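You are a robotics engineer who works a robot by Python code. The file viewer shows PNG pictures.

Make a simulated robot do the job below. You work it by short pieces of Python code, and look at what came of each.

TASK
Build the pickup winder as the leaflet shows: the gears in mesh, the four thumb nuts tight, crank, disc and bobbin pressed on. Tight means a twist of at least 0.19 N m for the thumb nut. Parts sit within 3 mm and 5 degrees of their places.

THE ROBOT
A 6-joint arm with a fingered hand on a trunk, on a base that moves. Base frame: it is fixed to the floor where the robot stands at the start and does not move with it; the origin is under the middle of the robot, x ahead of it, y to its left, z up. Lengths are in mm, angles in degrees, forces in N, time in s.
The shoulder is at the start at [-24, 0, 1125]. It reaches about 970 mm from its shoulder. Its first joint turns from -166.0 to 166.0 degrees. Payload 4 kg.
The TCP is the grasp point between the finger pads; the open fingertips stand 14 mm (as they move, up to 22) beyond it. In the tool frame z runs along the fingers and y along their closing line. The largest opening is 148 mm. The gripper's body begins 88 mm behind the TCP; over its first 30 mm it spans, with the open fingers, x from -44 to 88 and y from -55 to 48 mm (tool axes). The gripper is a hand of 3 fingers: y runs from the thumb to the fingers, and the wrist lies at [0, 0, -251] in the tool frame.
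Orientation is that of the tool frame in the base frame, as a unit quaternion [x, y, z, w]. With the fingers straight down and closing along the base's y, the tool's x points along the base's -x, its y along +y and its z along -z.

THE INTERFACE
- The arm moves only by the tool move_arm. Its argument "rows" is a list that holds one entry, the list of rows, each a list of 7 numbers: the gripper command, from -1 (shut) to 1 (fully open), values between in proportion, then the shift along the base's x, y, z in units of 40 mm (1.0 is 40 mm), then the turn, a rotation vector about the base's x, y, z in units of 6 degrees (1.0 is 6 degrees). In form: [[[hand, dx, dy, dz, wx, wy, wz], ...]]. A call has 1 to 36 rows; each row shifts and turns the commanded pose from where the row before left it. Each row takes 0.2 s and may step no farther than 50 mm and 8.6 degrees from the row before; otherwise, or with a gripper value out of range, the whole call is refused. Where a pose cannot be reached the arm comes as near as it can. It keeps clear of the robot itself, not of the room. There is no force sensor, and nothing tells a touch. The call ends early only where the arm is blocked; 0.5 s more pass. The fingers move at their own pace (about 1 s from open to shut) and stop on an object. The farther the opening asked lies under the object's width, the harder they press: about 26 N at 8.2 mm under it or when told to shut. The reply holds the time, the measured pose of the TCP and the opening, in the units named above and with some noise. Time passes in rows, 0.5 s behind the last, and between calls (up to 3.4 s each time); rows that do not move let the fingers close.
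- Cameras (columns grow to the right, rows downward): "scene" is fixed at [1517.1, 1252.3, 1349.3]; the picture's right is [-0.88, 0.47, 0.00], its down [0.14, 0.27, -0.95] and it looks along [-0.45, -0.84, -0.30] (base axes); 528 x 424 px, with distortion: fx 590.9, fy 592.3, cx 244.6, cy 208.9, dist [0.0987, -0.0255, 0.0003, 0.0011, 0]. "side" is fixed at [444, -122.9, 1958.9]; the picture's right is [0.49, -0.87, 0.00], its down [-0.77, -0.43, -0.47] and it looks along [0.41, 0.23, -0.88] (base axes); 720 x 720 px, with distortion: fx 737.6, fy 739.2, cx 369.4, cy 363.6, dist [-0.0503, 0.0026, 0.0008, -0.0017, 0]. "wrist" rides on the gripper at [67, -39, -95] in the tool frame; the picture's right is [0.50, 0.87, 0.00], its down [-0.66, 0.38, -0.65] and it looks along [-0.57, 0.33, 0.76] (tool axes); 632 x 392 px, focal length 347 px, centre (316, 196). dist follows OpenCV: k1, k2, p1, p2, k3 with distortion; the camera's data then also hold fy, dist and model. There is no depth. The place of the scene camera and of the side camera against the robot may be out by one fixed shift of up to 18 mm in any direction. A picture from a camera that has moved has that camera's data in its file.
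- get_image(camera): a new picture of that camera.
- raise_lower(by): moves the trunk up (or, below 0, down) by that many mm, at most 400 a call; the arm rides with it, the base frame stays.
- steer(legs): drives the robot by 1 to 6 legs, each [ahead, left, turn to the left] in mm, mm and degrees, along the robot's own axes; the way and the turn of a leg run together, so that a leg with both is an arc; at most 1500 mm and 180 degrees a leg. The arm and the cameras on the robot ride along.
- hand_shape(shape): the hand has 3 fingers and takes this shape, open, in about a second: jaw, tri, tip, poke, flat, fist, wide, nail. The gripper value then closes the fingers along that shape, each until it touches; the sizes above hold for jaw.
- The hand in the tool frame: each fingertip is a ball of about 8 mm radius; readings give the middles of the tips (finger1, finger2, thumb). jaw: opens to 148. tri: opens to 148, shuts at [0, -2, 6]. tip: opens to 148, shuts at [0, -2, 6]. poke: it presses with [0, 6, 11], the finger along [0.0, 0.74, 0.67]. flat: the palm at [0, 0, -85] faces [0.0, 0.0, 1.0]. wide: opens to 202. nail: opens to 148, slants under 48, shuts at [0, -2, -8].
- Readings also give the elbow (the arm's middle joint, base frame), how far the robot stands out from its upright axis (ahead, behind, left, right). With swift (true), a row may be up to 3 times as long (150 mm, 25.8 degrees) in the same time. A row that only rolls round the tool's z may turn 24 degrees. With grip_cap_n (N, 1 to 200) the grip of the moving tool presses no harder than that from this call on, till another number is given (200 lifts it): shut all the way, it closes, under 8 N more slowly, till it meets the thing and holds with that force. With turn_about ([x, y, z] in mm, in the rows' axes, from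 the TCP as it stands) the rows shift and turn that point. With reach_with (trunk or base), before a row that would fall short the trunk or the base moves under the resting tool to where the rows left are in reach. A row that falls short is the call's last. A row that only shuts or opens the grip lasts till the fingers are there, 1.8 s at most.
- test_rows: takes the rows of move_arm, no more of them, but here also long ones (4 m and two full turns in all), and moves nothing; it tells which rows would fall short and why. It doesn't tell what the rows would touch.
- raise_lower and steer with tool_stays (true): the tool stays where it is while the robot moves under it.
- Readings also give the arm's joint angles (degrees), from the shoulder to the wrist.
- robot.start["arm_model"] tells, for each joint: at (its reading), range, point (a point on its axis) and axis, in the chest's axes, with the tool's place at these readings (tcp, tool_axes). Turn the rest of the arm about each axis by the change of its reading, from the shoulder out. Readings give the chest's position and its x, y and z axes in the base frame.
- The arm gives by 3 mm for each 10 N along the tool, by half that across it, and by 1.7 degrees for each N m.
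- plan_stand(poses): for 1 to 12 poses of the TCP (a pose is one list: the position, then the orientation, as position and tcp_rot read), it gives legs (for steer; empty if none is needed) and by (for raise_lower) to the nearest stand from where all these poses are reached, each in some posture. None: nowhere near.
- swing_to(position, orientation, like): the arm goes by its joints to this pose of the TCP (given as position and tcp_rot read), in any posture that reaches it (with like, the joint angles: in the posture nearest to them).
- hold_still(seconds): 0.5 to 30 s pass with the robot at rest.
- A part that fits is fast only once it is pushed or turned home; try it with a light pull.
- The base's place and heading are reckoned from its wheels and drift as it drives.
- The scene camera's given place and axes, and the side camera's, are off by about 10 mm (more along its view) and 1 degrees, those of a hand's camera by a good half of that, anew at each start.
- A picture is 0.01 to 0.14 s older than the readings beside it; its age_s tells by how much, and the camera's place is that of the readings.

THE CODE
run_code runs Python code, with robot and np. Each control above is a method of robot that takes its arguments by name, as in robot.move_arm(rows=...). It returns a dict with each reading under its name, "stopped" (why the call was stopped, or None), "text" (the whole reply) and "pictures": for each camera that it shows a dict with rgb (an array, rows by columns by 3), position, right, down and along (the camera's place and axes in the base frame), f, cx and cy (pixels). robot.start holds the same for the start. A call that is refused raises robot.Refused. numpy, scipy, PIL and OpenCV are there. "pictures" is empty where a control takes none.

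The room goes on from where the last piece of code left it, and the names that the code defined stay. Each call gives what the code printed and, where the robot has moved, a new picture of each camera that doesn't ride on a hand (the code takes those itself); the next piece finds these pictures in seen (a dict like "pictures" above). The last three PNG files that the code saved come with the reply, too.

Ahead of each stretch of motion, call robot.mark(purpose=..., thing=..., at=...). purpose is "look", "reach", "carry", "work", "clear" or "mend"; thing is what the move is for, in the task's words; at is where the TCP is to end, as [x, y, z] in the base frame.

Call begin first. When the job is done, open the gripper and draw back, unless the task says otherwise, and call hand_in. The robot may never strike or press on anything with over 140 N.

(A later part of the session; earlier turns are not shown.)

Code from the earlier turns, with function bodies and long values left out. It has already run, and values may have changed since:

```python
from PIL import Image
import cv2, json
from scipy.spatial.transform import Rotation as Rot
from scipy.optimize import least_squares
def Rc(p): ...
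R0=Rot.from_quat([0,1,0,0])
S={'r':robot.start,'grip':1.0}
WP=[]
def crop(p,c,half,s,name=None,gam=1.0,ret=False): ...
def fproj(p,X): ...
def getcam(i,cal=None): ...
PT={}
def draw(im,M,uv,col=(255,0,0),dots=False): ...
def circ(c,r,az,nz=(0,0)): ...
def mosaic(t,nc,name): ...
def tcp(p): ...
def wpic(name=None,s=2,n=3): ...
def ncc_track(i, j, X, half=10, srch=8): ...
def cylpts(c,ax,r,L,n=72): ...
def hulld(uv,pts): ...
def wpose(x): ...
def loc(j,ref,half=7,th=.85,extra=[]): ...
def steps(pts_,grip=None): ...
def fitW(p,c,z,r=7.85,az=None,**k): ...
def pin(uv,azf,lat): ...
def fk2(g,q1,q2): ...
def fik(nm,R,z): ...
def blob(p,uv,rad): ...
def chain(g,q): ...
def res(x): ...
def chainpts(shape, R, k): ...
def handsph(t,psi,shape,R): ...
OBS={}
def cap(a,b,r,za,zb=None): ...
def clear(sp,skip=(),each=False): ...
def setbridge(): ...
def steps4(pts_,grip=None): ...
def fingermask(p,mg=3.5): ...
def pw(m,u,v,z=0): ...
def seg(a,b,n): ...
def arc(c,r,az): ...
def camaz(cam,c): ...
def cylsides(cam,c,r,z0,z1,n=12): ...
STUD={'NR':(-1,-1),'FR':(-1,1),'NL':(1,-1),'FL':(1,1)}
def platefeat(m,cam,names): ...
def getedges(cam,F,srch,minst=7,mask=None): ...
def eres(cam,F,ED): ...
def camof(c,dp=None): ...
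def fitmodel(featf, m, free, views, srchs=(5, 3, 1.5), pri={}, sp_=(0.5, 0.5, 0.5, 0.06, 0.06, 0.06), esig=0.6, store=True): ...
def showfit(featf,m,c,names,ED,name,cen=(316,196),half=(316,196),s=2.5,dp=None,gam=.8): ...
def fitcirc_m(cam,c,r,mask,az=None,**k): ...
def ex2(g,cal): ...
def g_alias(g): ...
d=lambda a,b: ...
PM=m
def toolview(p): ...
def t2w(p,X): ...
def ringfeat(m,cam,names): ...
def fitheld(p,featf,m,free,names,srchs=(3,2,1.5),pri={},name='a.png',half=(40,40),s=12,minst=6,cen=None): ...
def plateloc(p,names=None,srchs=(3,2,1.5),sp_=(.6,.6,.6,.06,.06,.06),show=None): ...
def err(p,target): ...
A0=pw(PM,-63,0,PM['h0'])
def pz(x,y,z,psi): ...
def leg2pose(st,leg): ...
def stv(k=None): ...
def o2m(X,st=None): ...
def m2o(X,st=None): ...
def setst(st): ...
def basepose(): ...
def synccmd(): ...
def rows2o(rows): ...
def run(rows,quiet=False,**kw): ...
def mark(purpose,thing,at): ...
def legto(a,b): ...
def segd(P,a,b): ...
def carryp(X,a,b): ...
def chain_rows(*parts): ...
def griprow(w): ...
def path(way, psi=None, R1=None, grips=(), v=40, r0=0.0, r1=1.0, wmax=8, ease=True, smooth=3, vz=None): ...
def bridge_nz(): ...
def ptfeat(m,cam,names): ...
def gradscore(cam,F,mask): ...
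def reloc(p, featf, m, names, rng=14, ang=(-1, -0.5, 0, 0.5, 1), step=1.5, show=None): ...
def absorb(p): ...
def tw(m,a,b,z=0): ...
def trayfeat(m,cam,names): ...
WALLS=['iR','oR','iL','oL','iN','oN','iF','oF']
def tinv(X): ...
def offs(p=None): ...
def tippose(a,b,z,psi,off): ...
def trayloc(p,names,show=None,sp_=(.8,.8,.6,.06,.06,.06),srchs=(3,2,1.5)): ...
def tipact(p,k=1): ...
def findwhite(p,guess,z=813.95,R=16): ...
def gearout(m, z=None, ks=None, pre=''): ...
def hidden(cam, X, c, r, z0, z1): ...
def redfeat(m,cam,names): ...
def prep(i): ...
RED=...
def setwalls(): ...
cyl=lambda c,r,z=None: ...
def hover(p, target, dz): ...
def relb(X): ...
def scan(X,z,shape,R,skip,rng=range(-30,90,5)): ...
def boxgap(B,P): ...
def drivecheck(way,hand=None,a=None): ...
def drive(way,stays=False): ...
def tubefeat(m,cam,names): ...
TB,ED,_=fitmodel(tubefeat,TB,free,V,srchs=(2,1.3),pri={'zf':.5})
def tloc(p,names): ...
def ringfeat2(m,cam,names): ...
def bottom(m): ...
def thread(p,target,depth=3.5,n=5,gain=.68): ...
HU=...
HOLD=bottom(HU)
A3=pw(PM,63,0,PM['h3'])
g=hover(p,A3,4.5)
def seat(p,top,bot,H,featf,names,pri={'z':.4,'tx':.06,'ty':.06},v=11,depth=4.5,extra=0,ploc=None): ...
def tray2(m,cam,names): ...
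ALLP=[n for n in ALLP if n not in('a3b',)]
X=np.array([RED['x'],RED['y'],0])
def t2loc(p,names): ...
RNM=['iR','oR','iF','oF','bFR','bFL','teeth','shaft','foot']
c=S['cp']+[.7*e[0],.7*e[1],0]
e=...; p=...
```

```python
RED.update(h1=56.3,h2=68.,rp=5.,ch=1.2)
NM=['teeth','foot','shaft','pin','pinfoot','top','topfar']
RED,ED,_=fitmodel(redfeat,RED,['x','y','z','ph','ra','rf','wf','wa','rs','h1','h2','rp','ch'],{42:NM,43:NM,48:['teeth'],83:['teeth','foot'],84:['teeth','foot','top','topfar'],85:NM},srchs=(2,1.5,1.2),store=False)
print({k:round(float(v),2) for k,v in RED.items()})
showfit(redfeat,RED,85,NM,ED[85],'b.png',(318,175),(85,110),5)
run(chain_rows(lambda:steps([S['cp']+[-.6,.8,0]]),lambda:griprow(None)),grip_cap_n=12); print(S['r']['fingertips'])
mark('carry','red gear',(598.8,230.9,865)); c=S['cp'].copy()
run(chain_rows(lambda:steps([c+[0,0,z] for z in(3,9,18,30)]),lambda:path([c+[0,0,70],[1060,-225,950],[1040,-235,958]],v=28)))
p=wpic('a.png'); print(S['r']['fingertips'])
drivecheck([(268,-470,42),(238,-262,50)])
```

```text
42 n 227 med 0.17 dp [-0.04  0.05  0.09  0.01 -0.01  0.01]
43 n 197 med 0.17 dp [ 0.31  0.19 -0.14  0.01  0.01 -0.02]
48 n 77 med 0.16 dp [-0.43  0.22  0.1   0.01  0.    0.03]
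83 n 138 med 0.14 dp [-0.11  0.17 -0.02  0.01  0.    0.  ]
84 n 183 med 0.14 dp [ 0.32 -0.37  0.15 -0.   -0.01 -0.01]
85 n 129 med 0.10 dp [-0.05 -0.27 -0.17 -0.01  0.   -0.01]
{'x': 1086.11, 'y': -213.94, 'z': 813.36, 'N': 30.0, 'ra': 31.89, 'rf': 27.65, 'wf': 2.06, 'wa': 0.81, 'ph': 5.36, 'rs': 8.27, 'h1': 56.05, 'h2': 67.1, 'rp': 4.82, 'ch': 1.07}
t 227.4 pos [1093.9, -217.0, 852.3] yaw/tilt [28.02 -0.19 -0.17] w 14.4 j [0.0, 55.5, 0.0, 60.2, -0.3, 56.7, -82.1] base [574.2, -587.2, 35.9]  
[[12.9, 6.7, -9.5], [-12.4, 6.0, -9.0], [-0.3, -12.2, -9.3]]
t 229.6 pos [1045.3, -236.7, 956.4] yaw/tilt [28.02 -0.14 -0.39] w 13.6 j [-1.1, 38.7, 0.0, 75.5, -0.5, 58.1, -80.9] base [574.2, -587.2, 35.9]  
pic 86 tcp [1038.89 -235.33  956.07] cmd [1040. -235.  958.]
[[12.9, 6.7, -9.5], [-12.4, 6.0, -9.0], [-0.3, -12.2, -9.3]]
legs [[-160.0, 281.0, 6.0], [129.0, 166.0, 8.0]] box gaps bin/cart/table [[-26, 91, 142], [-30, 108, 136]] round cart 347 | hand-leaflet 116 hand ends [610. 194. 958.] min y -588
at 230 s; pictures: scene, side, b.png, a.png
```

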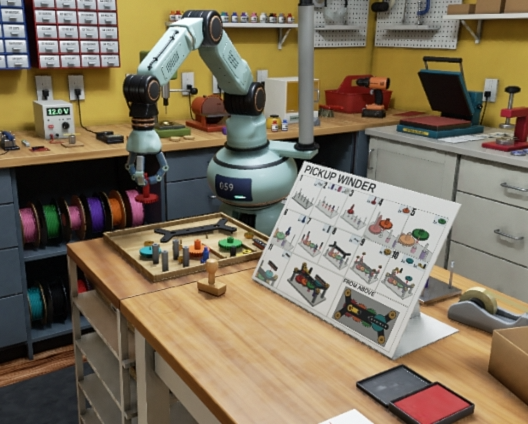

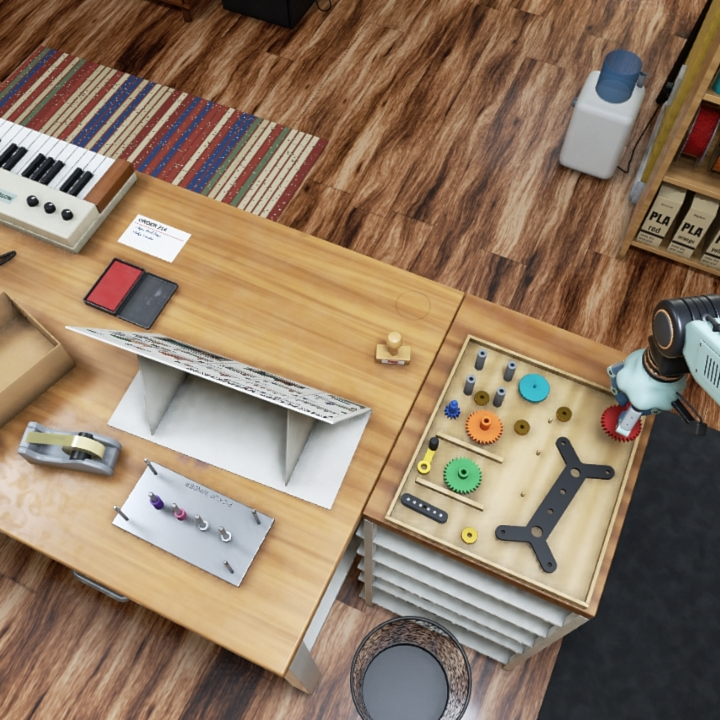

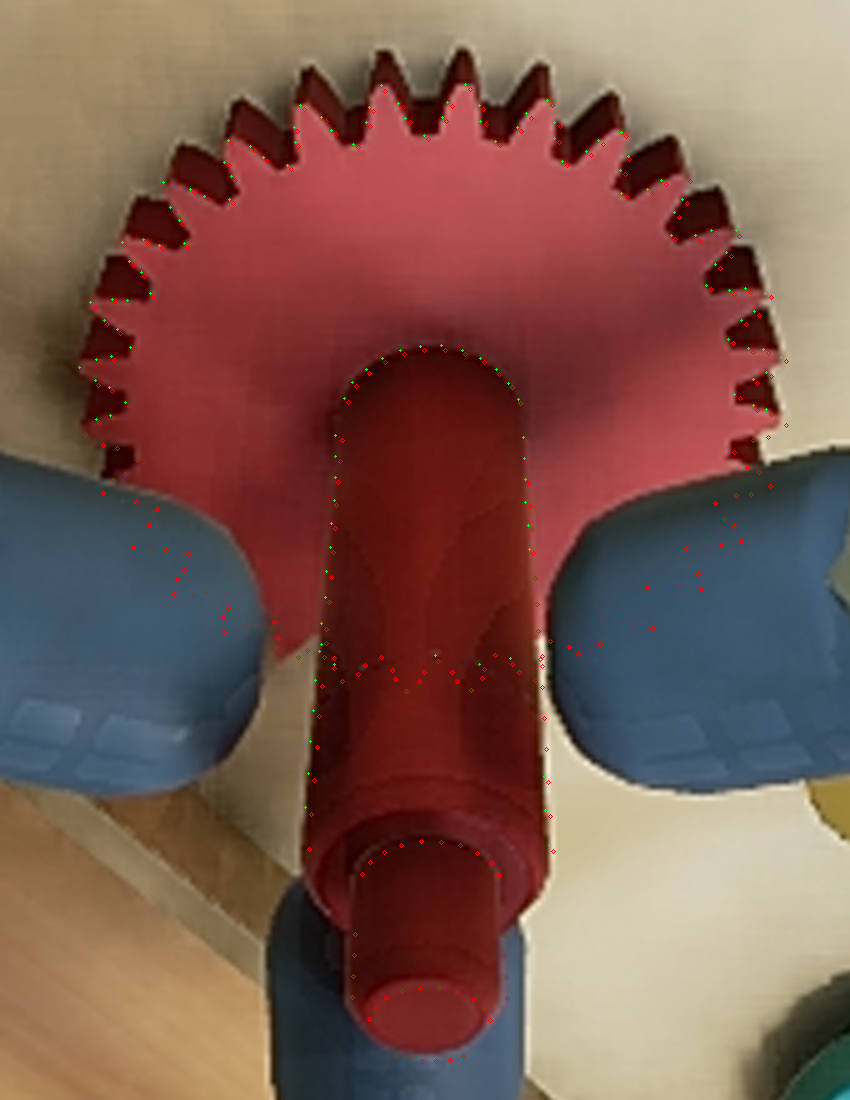

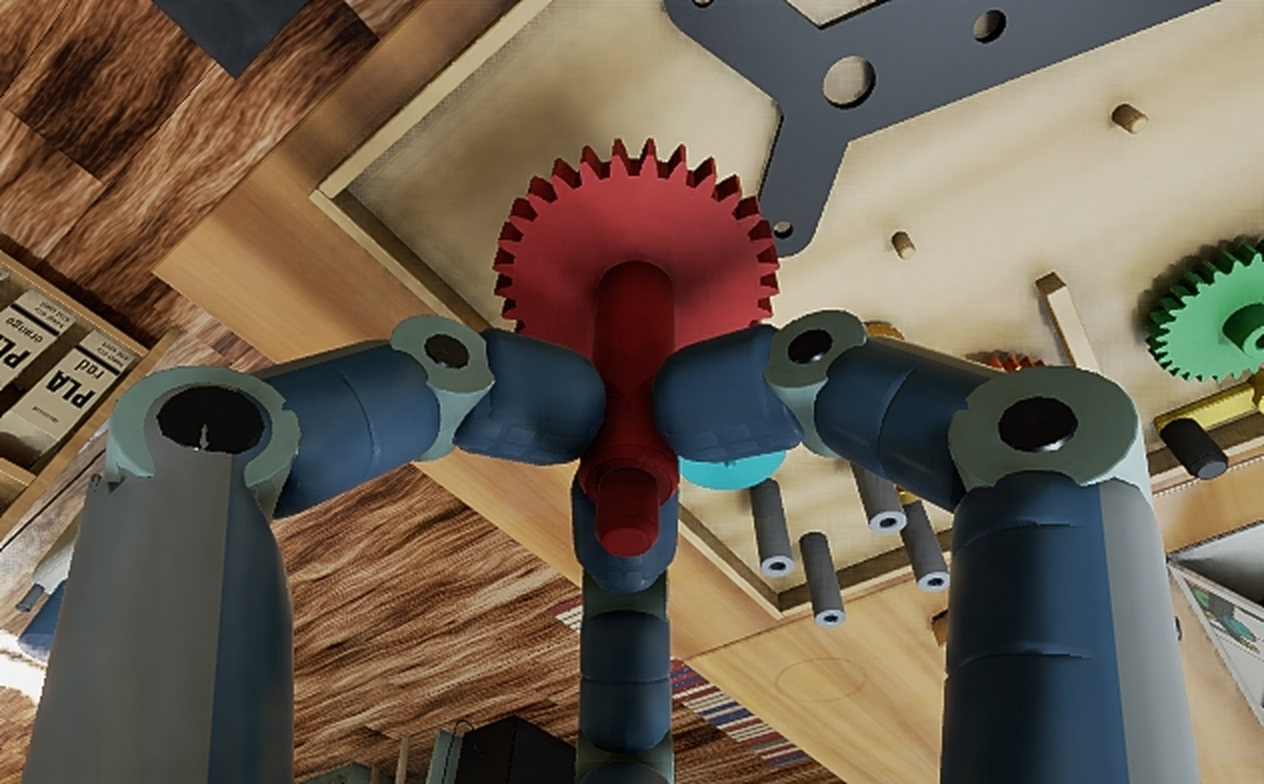

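```python
drive([(255,-470,46),(235,-255,52)])
p=wpic()
def heldmask(p,pts,mg=4):
    fingermask(p); u=fproj(toolview(p),pts); m=np.zeros((392,632),np.uint8); cv2.fillConvexPoly(m,cv2.convexHull(u.astype(np.int32)),1); p['mask']=p['mask']|(cv2.dilate(m,np.ones((2*mg+1,2*mg+1),np.uint8))>0)
def toheld(m,p):
    t,Rt=tcp(p); q=np.diag([-1.,1,-1])@Rt.T@(np.array([m['x'],m['y'],m['z']])-t); return dict(m,x=q[0],y=q[1],z=q[2],ph=m.get('ph',0)-psiof(p),tx=0.,ty=0.)
def psiof(p):
    Rt=tcp(p)[1]; return float(np.degrees(np.arctan2(-Rt[1,0],-Rt[0,0])))
def masked(featf,p):
    mk=p.get('fm')
    if mk is None: sv=p.pop('mask',None); mk=p['fm']=fingermask(p,2).copy(); p.pop('mask'); (sv is not None) and p.update(mask=sv)
    return mk
def fitheld(p,featf,m,free,names,srchs=(3,2,1.5),pri={},name='a.png',half=(40,40),s=12,minst=6,cen=None,usemask=False,gam=.55):
    cam=toolview(p); m=dict(m); m0=dict(m); mk=masked(featf,p) if usemask else None
    for sr in srchs:
        ED=getedges(cam,featf(m,cam,names),sr,minst)
        if mk is not None:
            for n in usemask:
                if n in ED: ED.pop(n); ED.update(getedges(cam,featf(m,cam,[n]),sr,minst,mk))
        def f(x):
            mm=dict(m); mm.update(zip(free,x)); e=eres(cam,featf(mm,cam,names),ED)/.35
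            return np.r_[np.sign(e)*np.sqrt(np.log1p(e*e)),[(mm[k]-m0[k])/pri.get(k,3.) for k in free]]
        s_=least_squares(f,[m[k] for k in free]); m.update(zip(free,s_.x))
    F=featf(m,cam,names); e=eres(cam,F,ED); print('held',{k:round(float(m[k]),3) for k in free},'n',len(e),'med %.2f'%np.median(np.abs(e)))
    if name:
        allp=np.vstack([fproj(cam,X) for X,_ in F.values()]); im,M=crop(p,(allp.min(0)+allp.max(0))/2 if cen is None else cen,half,s,gam=gam,ret=True)
        for a in allp@M[:,:2].T+M[:,2]: cv2.circle(im,(int(round(a[0])),int(round(a[1]))),3,(0,255,255),1)
        for n,(ok,E,nn) in ED.items(): draw(im,M,E,(0,255,0),True)
        Image.fromarray(im).save(name)
    return m
HR=toheld(RED,WP[85]); HR['H']=7.6; HR.update(x=HR['x']-2,y=HR['y']-1.5,tx=-.04,ty=-.02); print({k:round(float(v),2) for k,v in HR.items()})
HR=fitheld(p,redfeat,HR,['x','y','z','tx','ty','ph'],NM,srchs=(4,3,2,1.3),pri={'z':.6,'tx':.06,'ty':.06},name='b.png',half=(85,115),s=5,usemask=['teeth','shaft'])
def wheelpts(m,r=33,z0=-8,z1=0): return np.vstack([circ((m['x'],m['y'],m['z']+z),r,np.arange(0,360,15.)) for z in(z0,z1)])
heldmask(p,wheelpts(HR))
reloc(p,platefeat,PM,ALLP,rng=12,show='a.png')
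```

```text
legs [[-160.0, 295.0, 10.0], [149.0, 156.0, 6.0]] box gaps bin/cart/table [[-27, 91, 147], [-41, 112, 132]] round cart 347 | hand-leaflet 139 hand ends [591. 213. 958.] min y -588
t 234.7 pos [616.8, 205.9, 955.7] yaw/tilt [43.43 -0.17 -0.19] w 13.1 j [-1.1, 38.7, 0.0, 75.4, -0.5, 58.3, -80.9] base [258.5, -258.3, 51.3]  
base [ 252.13 -259.77   51.49] cp [608.92 205.59 955.7 ] psi cmd [43.62  0.   -0.  ]
pic 87 tcp [608.12 205.52 956.28] cmd [608.92 205.59 955.7 ]
{'x': -1.03, 'y': 1.5, 'z': -38.27, 'N': 30.0, 'ra': 31.89, 'rf': 27.65, 'wf': 2.06, 'wa': 0.81, 'ph': -22.84, 'rs': 8.27, 'h1': 56.05, 'h2': 67.1, 'rp': 4.82, 'ch': 1.07, 'tx': -0.04, 'ty': -0.02, 'H': 7.6}
held {'x': -0.851, 'y': 0.021, 'z': -37.673, 'tx': -0.037, 'ty': -0.016, 'ph': -24.312} n 160 med 0.15
87 n 206 med 0.21 dp [ 0.21  0.44 -0.38 -0.02  0.    0.06]
87 n 205 med 0.20 dp [-0.02 -0.01 -0.37 -0.01 -0.01  0.  ]
st [-8.37  2.46  0.25] base [ 251.26 -258.21   51.55] tcp [606.71 207.45 955.89] cmd [607.53 207.55 955.7 ]
at 235 s; pictures: scene, side, b.png, a.png
```

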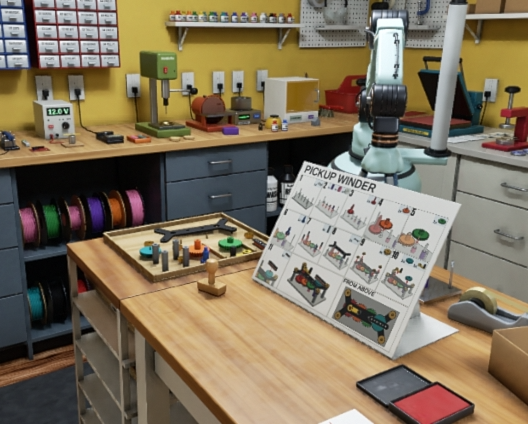

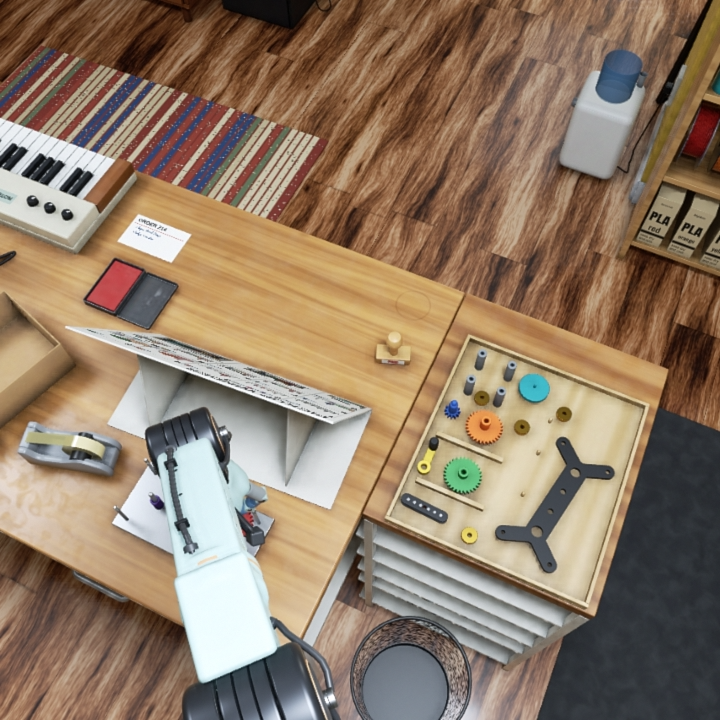

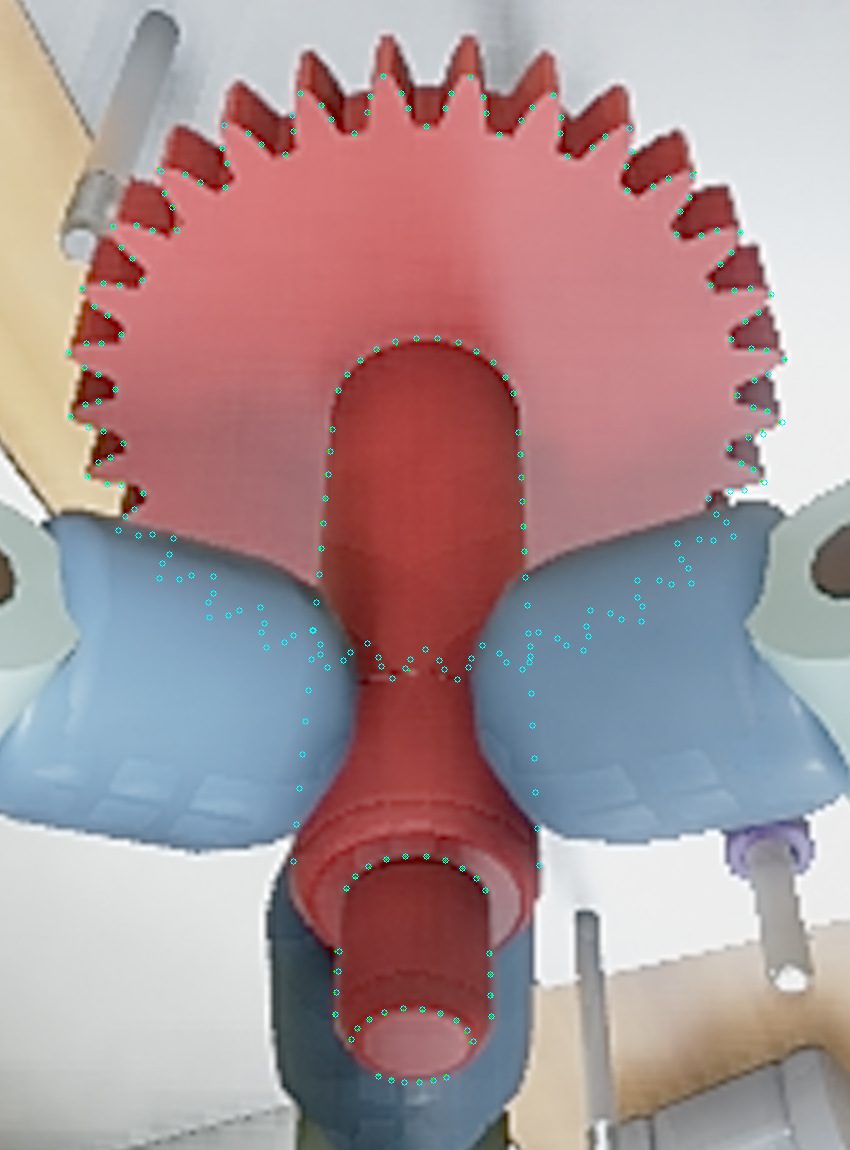

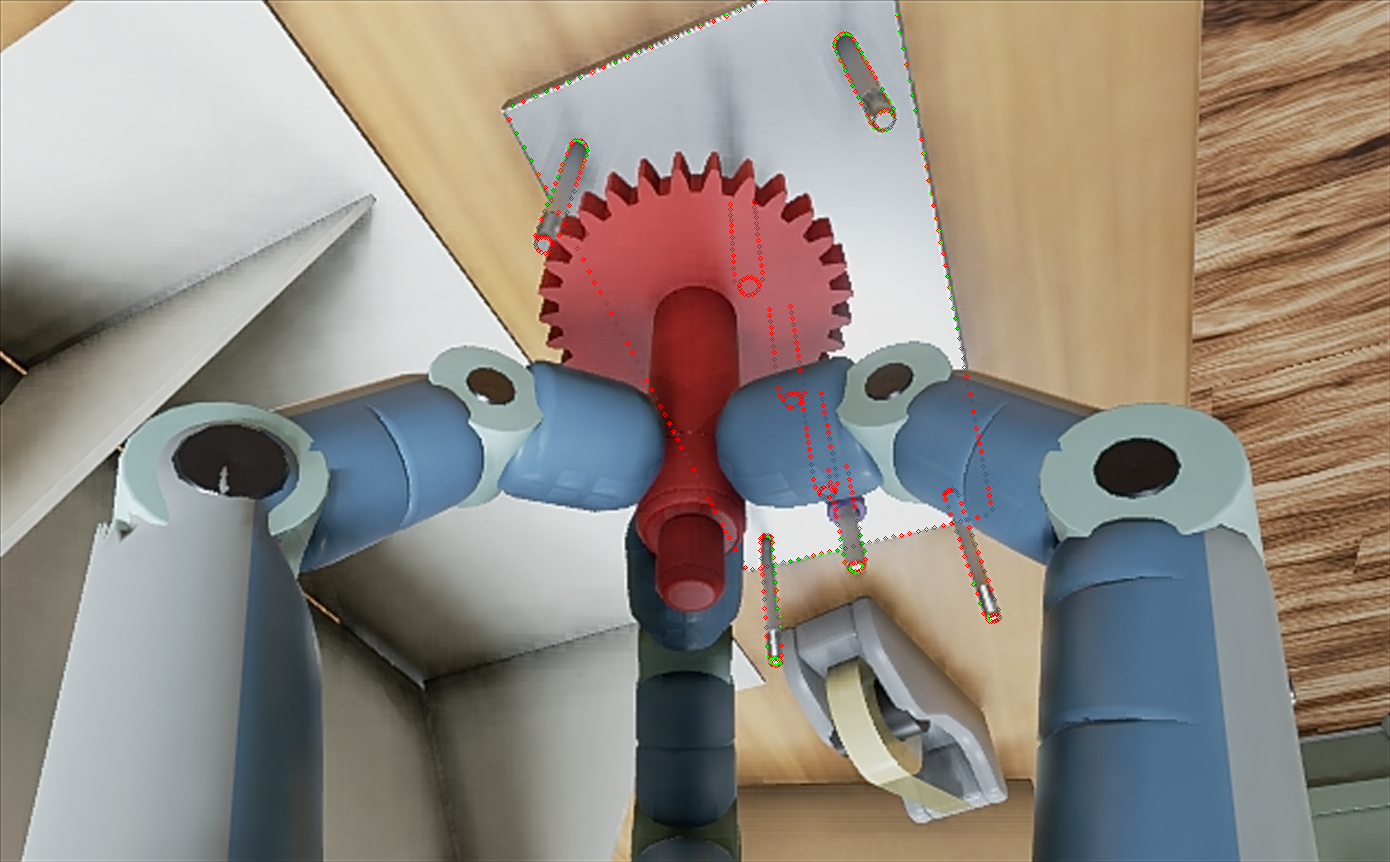

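```python
def axof(m): a=np.array([-m.get('tx',0),-m.get('ty',0),1.]); return a/np.linalg.norm(a)
def aimpose(p,target,psi=None,ax=(0,0,1),hold=None):
    hold=HOLD if hold is None else hold; t,Rt=tcp(p); psi=psiof(p) if psi is None else psi
    v=np.cross(ax,[0,0,1.]); Ra=Rot.from_rotvec(v*(np.arcsin(np.linalg.norm(v))/max(np.linalg.norm(v),1e-12))); Rh=Rot.from_euler('z',psi,degrees=True)*Ra
    Rd=Rh*R0; R1=Rd*Rot.from_matrix(Rt).inv()*S['cR']; return S['cp']+(np.array(target)-Rh.apply(hold))-t,R1
def lean(p,m):
    a=tcp(p)[1]@np.diag([-1.,1,-1])@axof(m); return np.degrees(a[:2]).round(2)
HOLD=bottom(HR); print(HOLD); S['cp']=tcp(p)[0].copy()
g,R1=aimpose(p,A0+[0,0,4.5],ax=axof(HR))
run(path([g+[0,0,18],g],R1=R1,v=14,r1=.7))
p=wpic(); HR=fitheld(p,redfeat,HR,['x','y','z','tx','ty','ph'],NM,srchs=(2,1.3),pri={'z':.3,'tx':.06,'ty':.06},name=None,usemask=['teeth','shaft']); HOLD=bottom(HR)
heldmask(p,wheelpts(HR)); plateloc(p,show='a.png'); e=err(p,A0); print('lean',lean(p,HR))
```

```text
[ -1.13  -0.1  -45.27]
t 236.1 pos [607.9, 228.1, 917.5] yaw/tilt [43.69  2.06 -1.15] w 13.1 j [-2.7, 42.2, 0.0, 75.9, 0.0, 51.9, -79.7] base [258.5, -257.9, 51.4]  
pic 88 tcp [598.29 229.82 916.47] cmd [598.83 230.02 916.48]
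held {'x': -0.989, 'y': -0.128, 'z': -37.844, 'tx': -0.043, 'ty': -0.021, 'ph': -24.439} n 164 med 0.15
88 n 184 med 0.19 dp [-0.28 -0.43 -0.54 -0.02  0.04 -0.05]
tcp [598.02 229.33 915.89] to go [ 0.69  0.97 -3.73]
lean [-0.1   0.49]
at 236 s; pictures: scene, side, a.png
```

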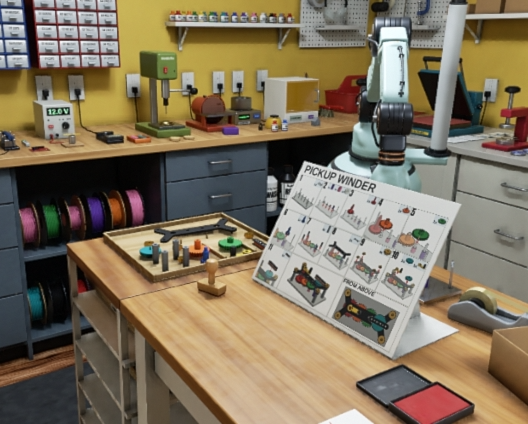

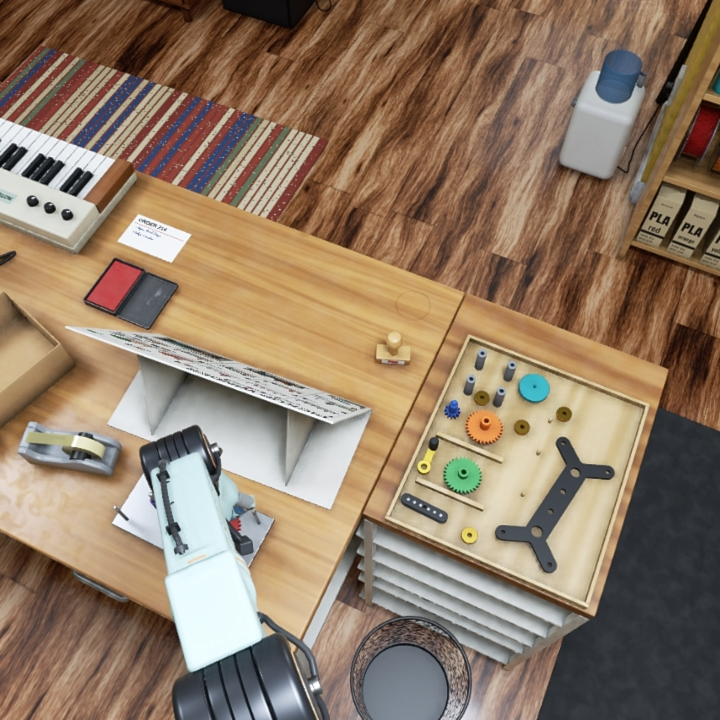

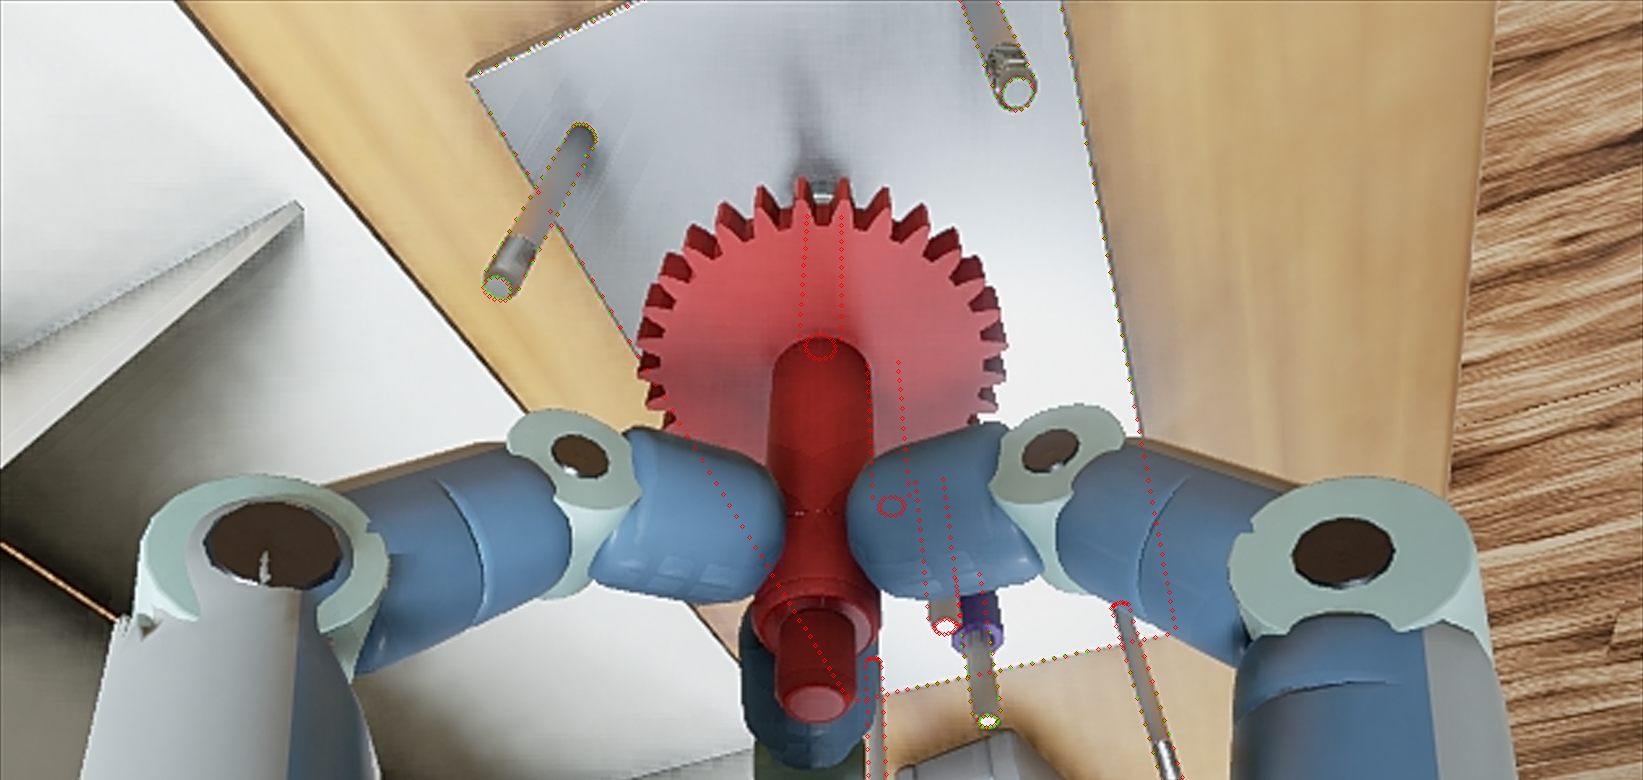

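```python
def refit(p,H,featf,names,free=['x','y','z','tx','ty'],um=False,name=None,srchs=(3,2,1.3),**k):
    return fitheld(p,featf,H,free,names,srchs=srchs,pri={'z':.5,'tx':.06,'ty':.06},name=name,usemask=um,**k)
thread(p,A0,depth=5)
p=wpic(); m=refit(p,HR,redfeat,NM,['x','y','z','tx','ty','ph'],['teeth','shaft']); heldmask(p,wheelpts(m)); plateloc(p); e=err(p,A0); d=bottom(m)-bottom(HR); print(d,lean(p,m))
if e[2]>3.5 and np.linalg.norm(d)<1.8:
    g=hover(p,pw(PM,-63,0,7.7),-.3); run(path([[S['cp'][0]+.5*e[0],S['cp'][1]+.5*e[1],g[2]]],v=10))
    p=wpic('b.png'); m=refit(p,HR,redfeat,NM,['x','y','z','tx','ty','ph'],['teeth','shaft']); heldmask(p,wheelpts(m)); plateloc(p); HOLD=bottom(m); err(p,pw(PM,-63,0,7.7)); print(lean(p,m),offs())
```

```text
t 237.5 pos [609.7, 230.5, 907.4] yaw/tilt [43.69  2.02 -1.04] w 13.1 j [-2.7, 43.3, 0.0, 75.3, 0.1, 51.5, -79.7] base [258.5, -257.9, 51.4]  
pic 89 tcp [599.48 231.86 907.92] cmd [599.3  230.68 907.75]
held {'x': -1.324, 'y': -0.069, 'z': -37.799, 'tx': -0.05, 'ty': -0.02, 'ph': -24.238} n 166 med 0.16
89 n 203 med 0.22 dp [ 0.1  -0.66 -0.28 -0.02  0.04 -0.05]
tcp [599.58 231.15 907.6 ] to go [-0.86 -0.83  4.56]
[-0.38  0.07  0.04] [0.24 0.72]
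t 239.1 pos [610.7, 229.7, 864.0] yaw/tilt [43.69  2.02 -1.04] w 13.1 j [-2.6, 47.1, 0.0, 75.7, 0.1, 47.2, -79.8] base [258.5, -257.9, 51.3]  
pic 90 tcp [600.   230.97 864.27] cmd [598.87 230.27 864.  ]
held {'x': -1.335, 'y': 0.327, 'z': -37.893, 'tx': -0.045, 'ty': -0.014, 'ph': -22.819} n 167 med 0.14
90 n 230 med 0.24 dp [-0.23 -0.55  0.23 -0.03  0.04 -0.1 ]
tcp [599.85 230.34 864.45] to go [-0.49 -0.17 -0.24]
[0.32 0.25] [0.98 0.07 0.44]
at 239 s; pictures: scene, side, b.png
```

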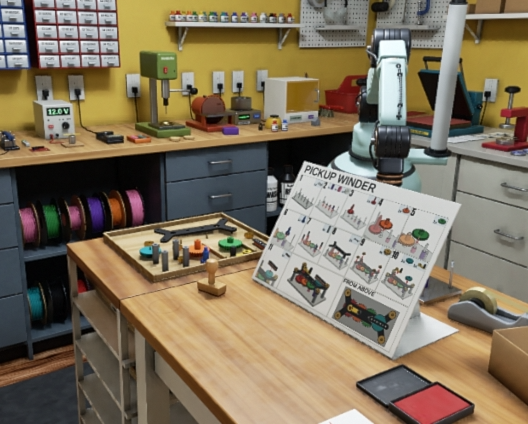

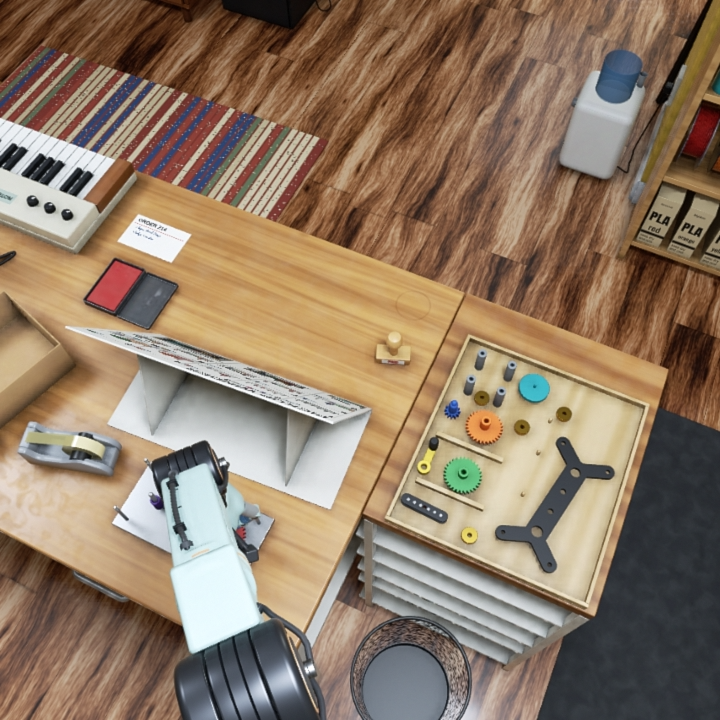

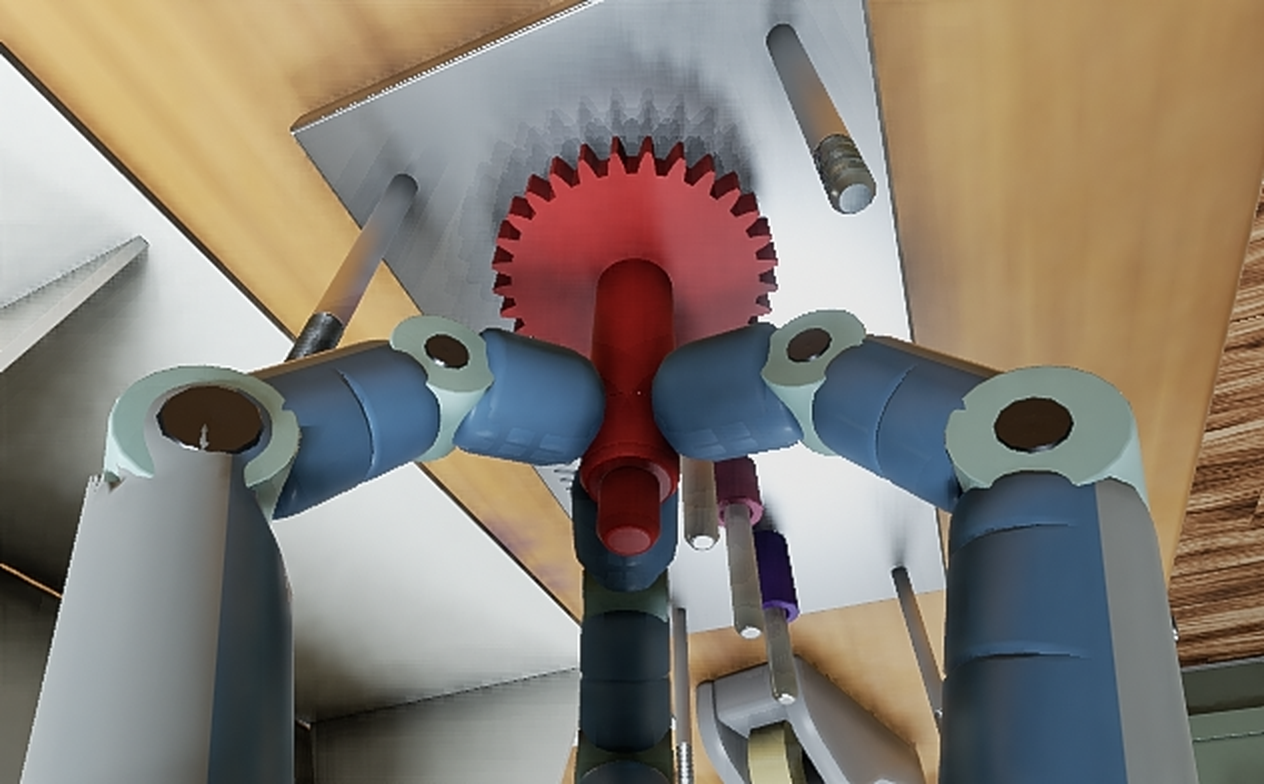

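```python
REDP=dict(RED,x=A0[0],y=A0[1],z=PM['z']+7.7+7.6,ph=(m['ph']+psiof(p))%12); print(REDP['ph'])
for nm in('orange','green'):
    X=np.r_[PT[nm][:2],810]; t=[]
    for i in range(len(WP)):
        cam=getcam(i); d=cam['position']-X; el=np.degrees(np.arcsin(d[2]/np.linalg.norm(d))); u=fproj(cam,X)
        if -d@cam['along']>0 and el<33 and 5<u[0]<627 and 5<u[1]<388 and np.linalg.norm(d)<450 and not fingermask(WP[i])[int(u[1]),int(u[0])]:
            im,_=crop(WP[i],u,(40,24),4.5,gam=.5,ret=True); cv2.putText(im,'%d el%d d%d'%(i,el,np.linalg.norm(d)),(3,14),0,.5,(255,255,255),1); t.append(im)
    print(nm,len(t))
    if t: mosaic(t[-24:],4,nm[0]+'.png')
```

```text
8.925843667645392
orange 6
green 2
at 239 s; pictures: o.png, g.png
```

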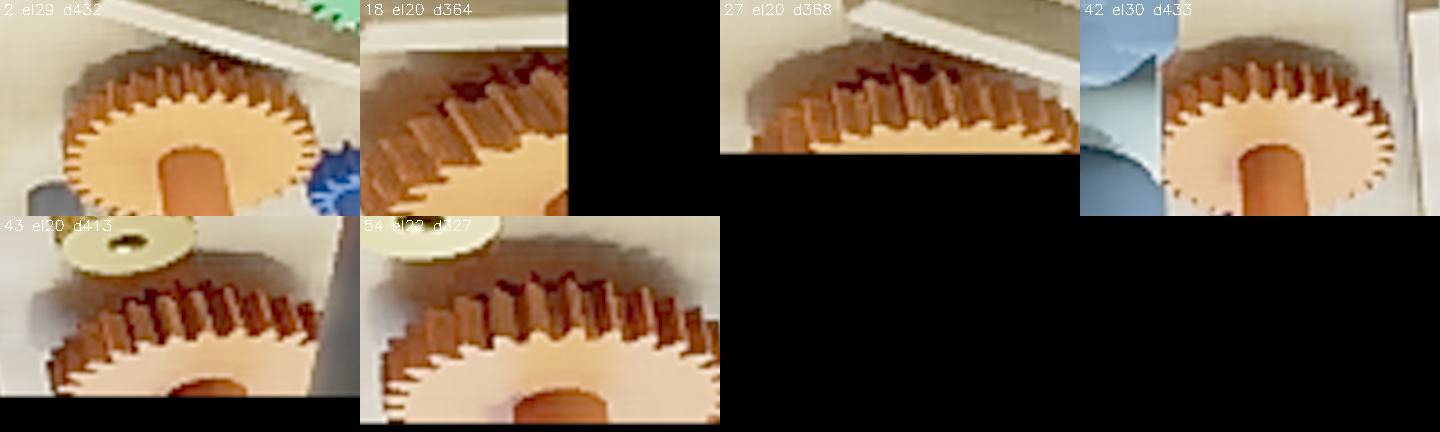

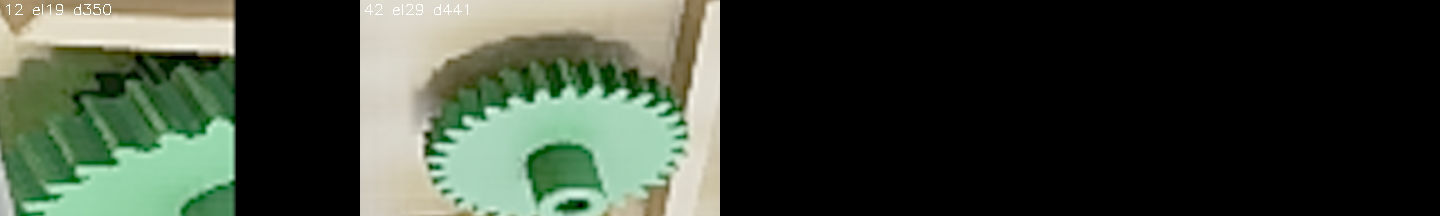

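```python
def hubfeat(m,cam,names):
    F={}; c=np.array([m['x'],m['y'],m['z']]); az,d=camaz(cam,c); nz=(m.get('tx',0),m.get('ty',0)); up=lambda z:c+np.array([-nz[0],-nz[1],1])*z
    A=lambda c,r,a:(circ(c,r,az+a,nz),circ(c,r,az+a+1,nz))
    for n in names:
        if n=='teeth':
            X,X2=gearout(m); k=np.abs((np.degrees(np.arctan2(X[:,1]-c[1],X[:,0]-c[0]))-az+180)%360-180)<m.get('ka',150); F[n]=(X,X2)
        elif n=='foot': F[n]=A(c,m['rs'],np.linspace(-70,70,12))
        elif n=='top': F[n]=A(up(m['h1']-.2),m['rs']-.15,np.arange(0,360,12.))
        elif n=='topnear': F[n]=A(up(m['h1']-.2),m['rs']-.15,np.linspace(-25,25,7))
        elif n=='topfar': F[n]=A(up(m['h1']-.2),m['rs']-.15,np.r_[np.linspace(105,150,6),-np.linspace(105,150,6)])
        elif n=='hole': F[n]=A(up(m['h1']-.6),m['ri'],np.arange(0,360,18.))
        else: F.update(tubefeat(TB,cam,[n]))
    return F
base=dict(N=30,ra=31.9,rf=27.65,wf=2.06,wa=.81,rs=7.9,ri=4.3)
GE={}
for nm,views,h1 in(('orange',(60,61,74,42),22.),('green',(60,61,74,42),12.)):
    cams={i:prep(i) for i in views}; best=(-1,)
    for z in(823,824,825):
      for dx in np.arange(-1.5,1.6,1):
        for dy in np.arange(-1.5,1.6,1):
          for ph in np.arange(0,12,1.):
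            m=dict(base,x=PT[nm][0]+dx,y=PT[nm][1]+dy,z=z,ph=ph,h1=PT[nm][2]-z); F={'t':gearout(m)}; s_=sum(gradscore(cams[i],F,fingermask(WP[i])) for i in cams)
            if s_>best[0]: best=(s_,m)
    ex_=['iL','oL','iF','oF']+[k+':'+w for k in('a','b','c','d','purple') for w in'oi']
    V={i:['teeth','foot','top','hole']+(ex_ if i!=42 else WALLS+['bFR','bFL','bF','bs1','bs2']) for i in views}; V[2]=['teeth','foot','top','hole']+WALLS
    m,ED,_=fitmodel(hubfeat,best[1],['x','y','z','ph','h1','rs','ri'],V,srchs=(2,1.5,1.2)); GE[nm]=m; print(nm,{k:round(float(v),2) for k,v in m.items()})
    u=fproj(getcam(74 if nm=='green' else 61),[m['x'],m['y'],m['z']]); showfit(hubfeat,m,74 if nm=='green' else 61,['teeth','foot','top','hole'],ED[74 if nm=='green' else 61],nm[0]+'.png',u,(75,70),5)
    PT[nm]=np.array([m['x'],m['y'],m['z']+m['h1']])
```

```text
60 n 427 med 0.13 dp [0.2  0.19 0.23 0.02 0.02 0.02]
61 n 435 med 0.15 dp [0.24 0.17 0.32 0.04 0.01 0.02]
74 n 475 med 0.18 dp [ 0.85 -0.01 -0.32  0.01  0.07 -0.1 ]
42 n 519 med 0.16 dp [ 0.42 -0.1  -0.06  0.01 -0.01  0.09]
2 n 556 med 0.22 dp [ 0.59  0.25 -0.1   0.04  0.13  0.01]
orange {'N': 30.0, 'ra': 31.9, 'rf': 27.65, 'wf': 2.06, 'wa': 0.81, 'rs': 8.33, 'ri': 4.18, 'x': 969.97, 'y': -43.93, 'z': 823.51, 'ph': 0.91, 'h1': 23.02}
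60 n 375 med 0.18 dp [ 0.74  0.32 -0.12  0.04  0.03  0.03]
61 n 372 med 0.17 dp [ 0.67  0.38 -0.02  0.05  0.02  0.02]
74 n 460 med 0.23 dp [ 1.07 -0.11 -0.38  0.03  0.09 -0.07]
42 n 574 med 0.17 dp [ 0.5  -0.15 -0.12  0.02  0.02  0.07]
2 n 589 med 0.24 dp [0.48 0.35 0.22 0.   0.15 0.03]
green {'N': 30.0, 'ra': 31.9, 'rf': 27.65, 'wf': 2.06, 'wa': 0.81, 'rs': 8.27, 'ri': 4.19, 'x': 874.71, 'y': -50.34, 'z': 823.85, 'ph': 9.58, 'h1': 13.16}
at 239 s; pictures: o.png, g.png
```

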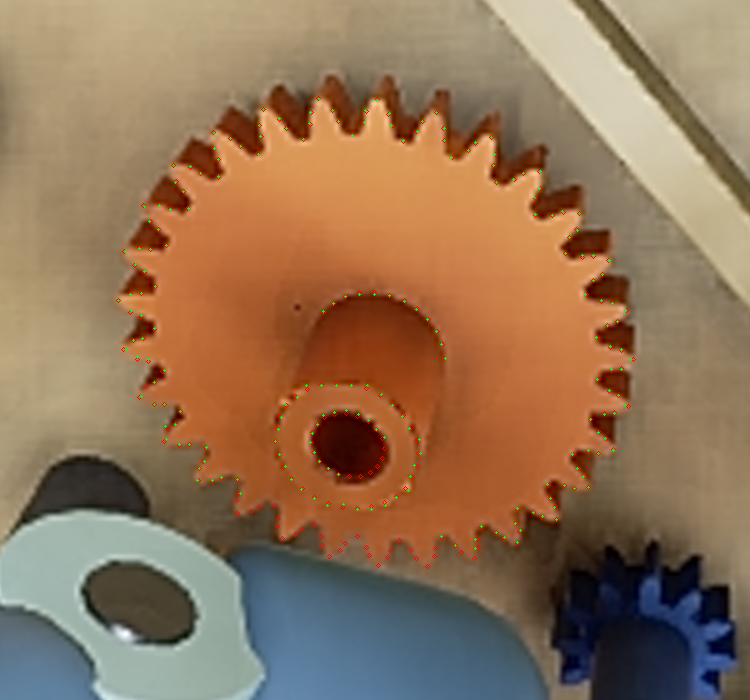

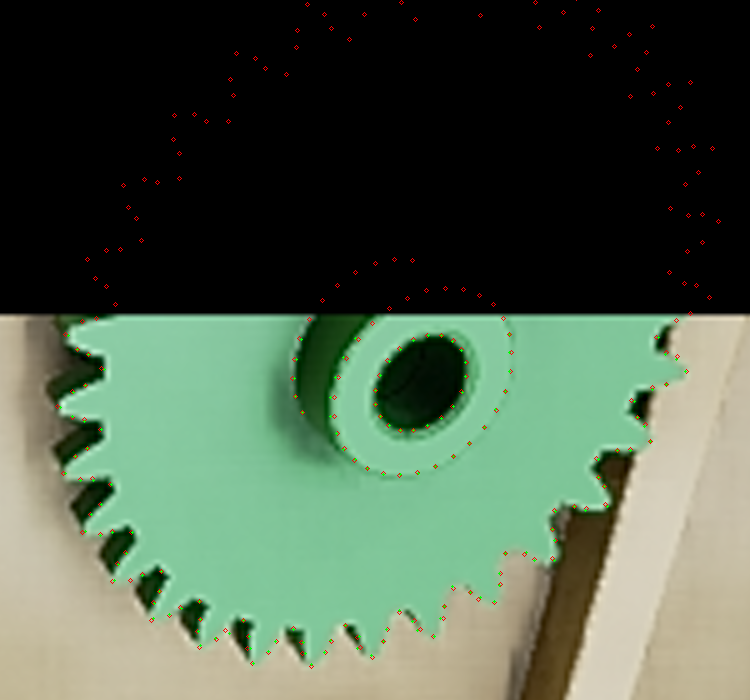

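```python
def outline(m,z,N,ra,rf,wf,wa,ph):
    P=[]
    for k in range(N+1):
        a=np.radians(ph+360/N*k)
        for r,l in((rf,-wf),(ra,-wa),(ra,wa),(rf,wf)): P.append([m['x']+r*np.cos(a)-l*np.sin(a),m['y']+r*np.sin(a)+l*np.cos(a),z])
    return np.array(P)
t=[]
for nm,i in(('orange',18),('orange',27),('orange',43),('orange',54),('green',12),('green',28)):
    m=GE[nm]; cam=getcam(i); c=np.array([m['x'],m['y'],806.]); az,_=camaz(cam,c); u=fproj(cam,circ(c,10,np.array(az)))
    im,M=crop(WP[i],u+[0,4],(30,16),12,gam=.42,ret=True)
    for a in np.arange(np.ceil((az-75)/6)*6,az+75,6)+m['ph']%6:
        q=fproj(cam,circ(c,14,np.array(a)))@M[:,:2].T+M[:,2]; k=int(round((a-m['ph'])/6))%5
        if np.abs(q).max()<2000: cv2.circle(im,(int(q[0]),int(q[1])),2,[(255,255,255),(0,255,255),(0,255,0),(255,255,0),(80,120,255)][k],-1); cv2.putText(im,str(k),(int(q[0])-4,int(q[1])-22),0,.4,(255,255,255),1)
    o=outline(m,m['z']-7.6,30,31.9,27.65,2.06,.81,m['ph']); k=np.abs((np.degrees(np.arctan2(o[:,1]-c[1],o[:,0]-c[0]))-az+180)%360-180)<60; draw(im,M,fproj(cam,o[k]),(255,0,255),True)
    cv2.putText(im,'%s %d'%(nm,i),(3,14),0,.5,(255,255,255),1); t.append(im)
mosaic(t,2,'a.png')
```

```text
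at 239 s; pictures: a.png
```

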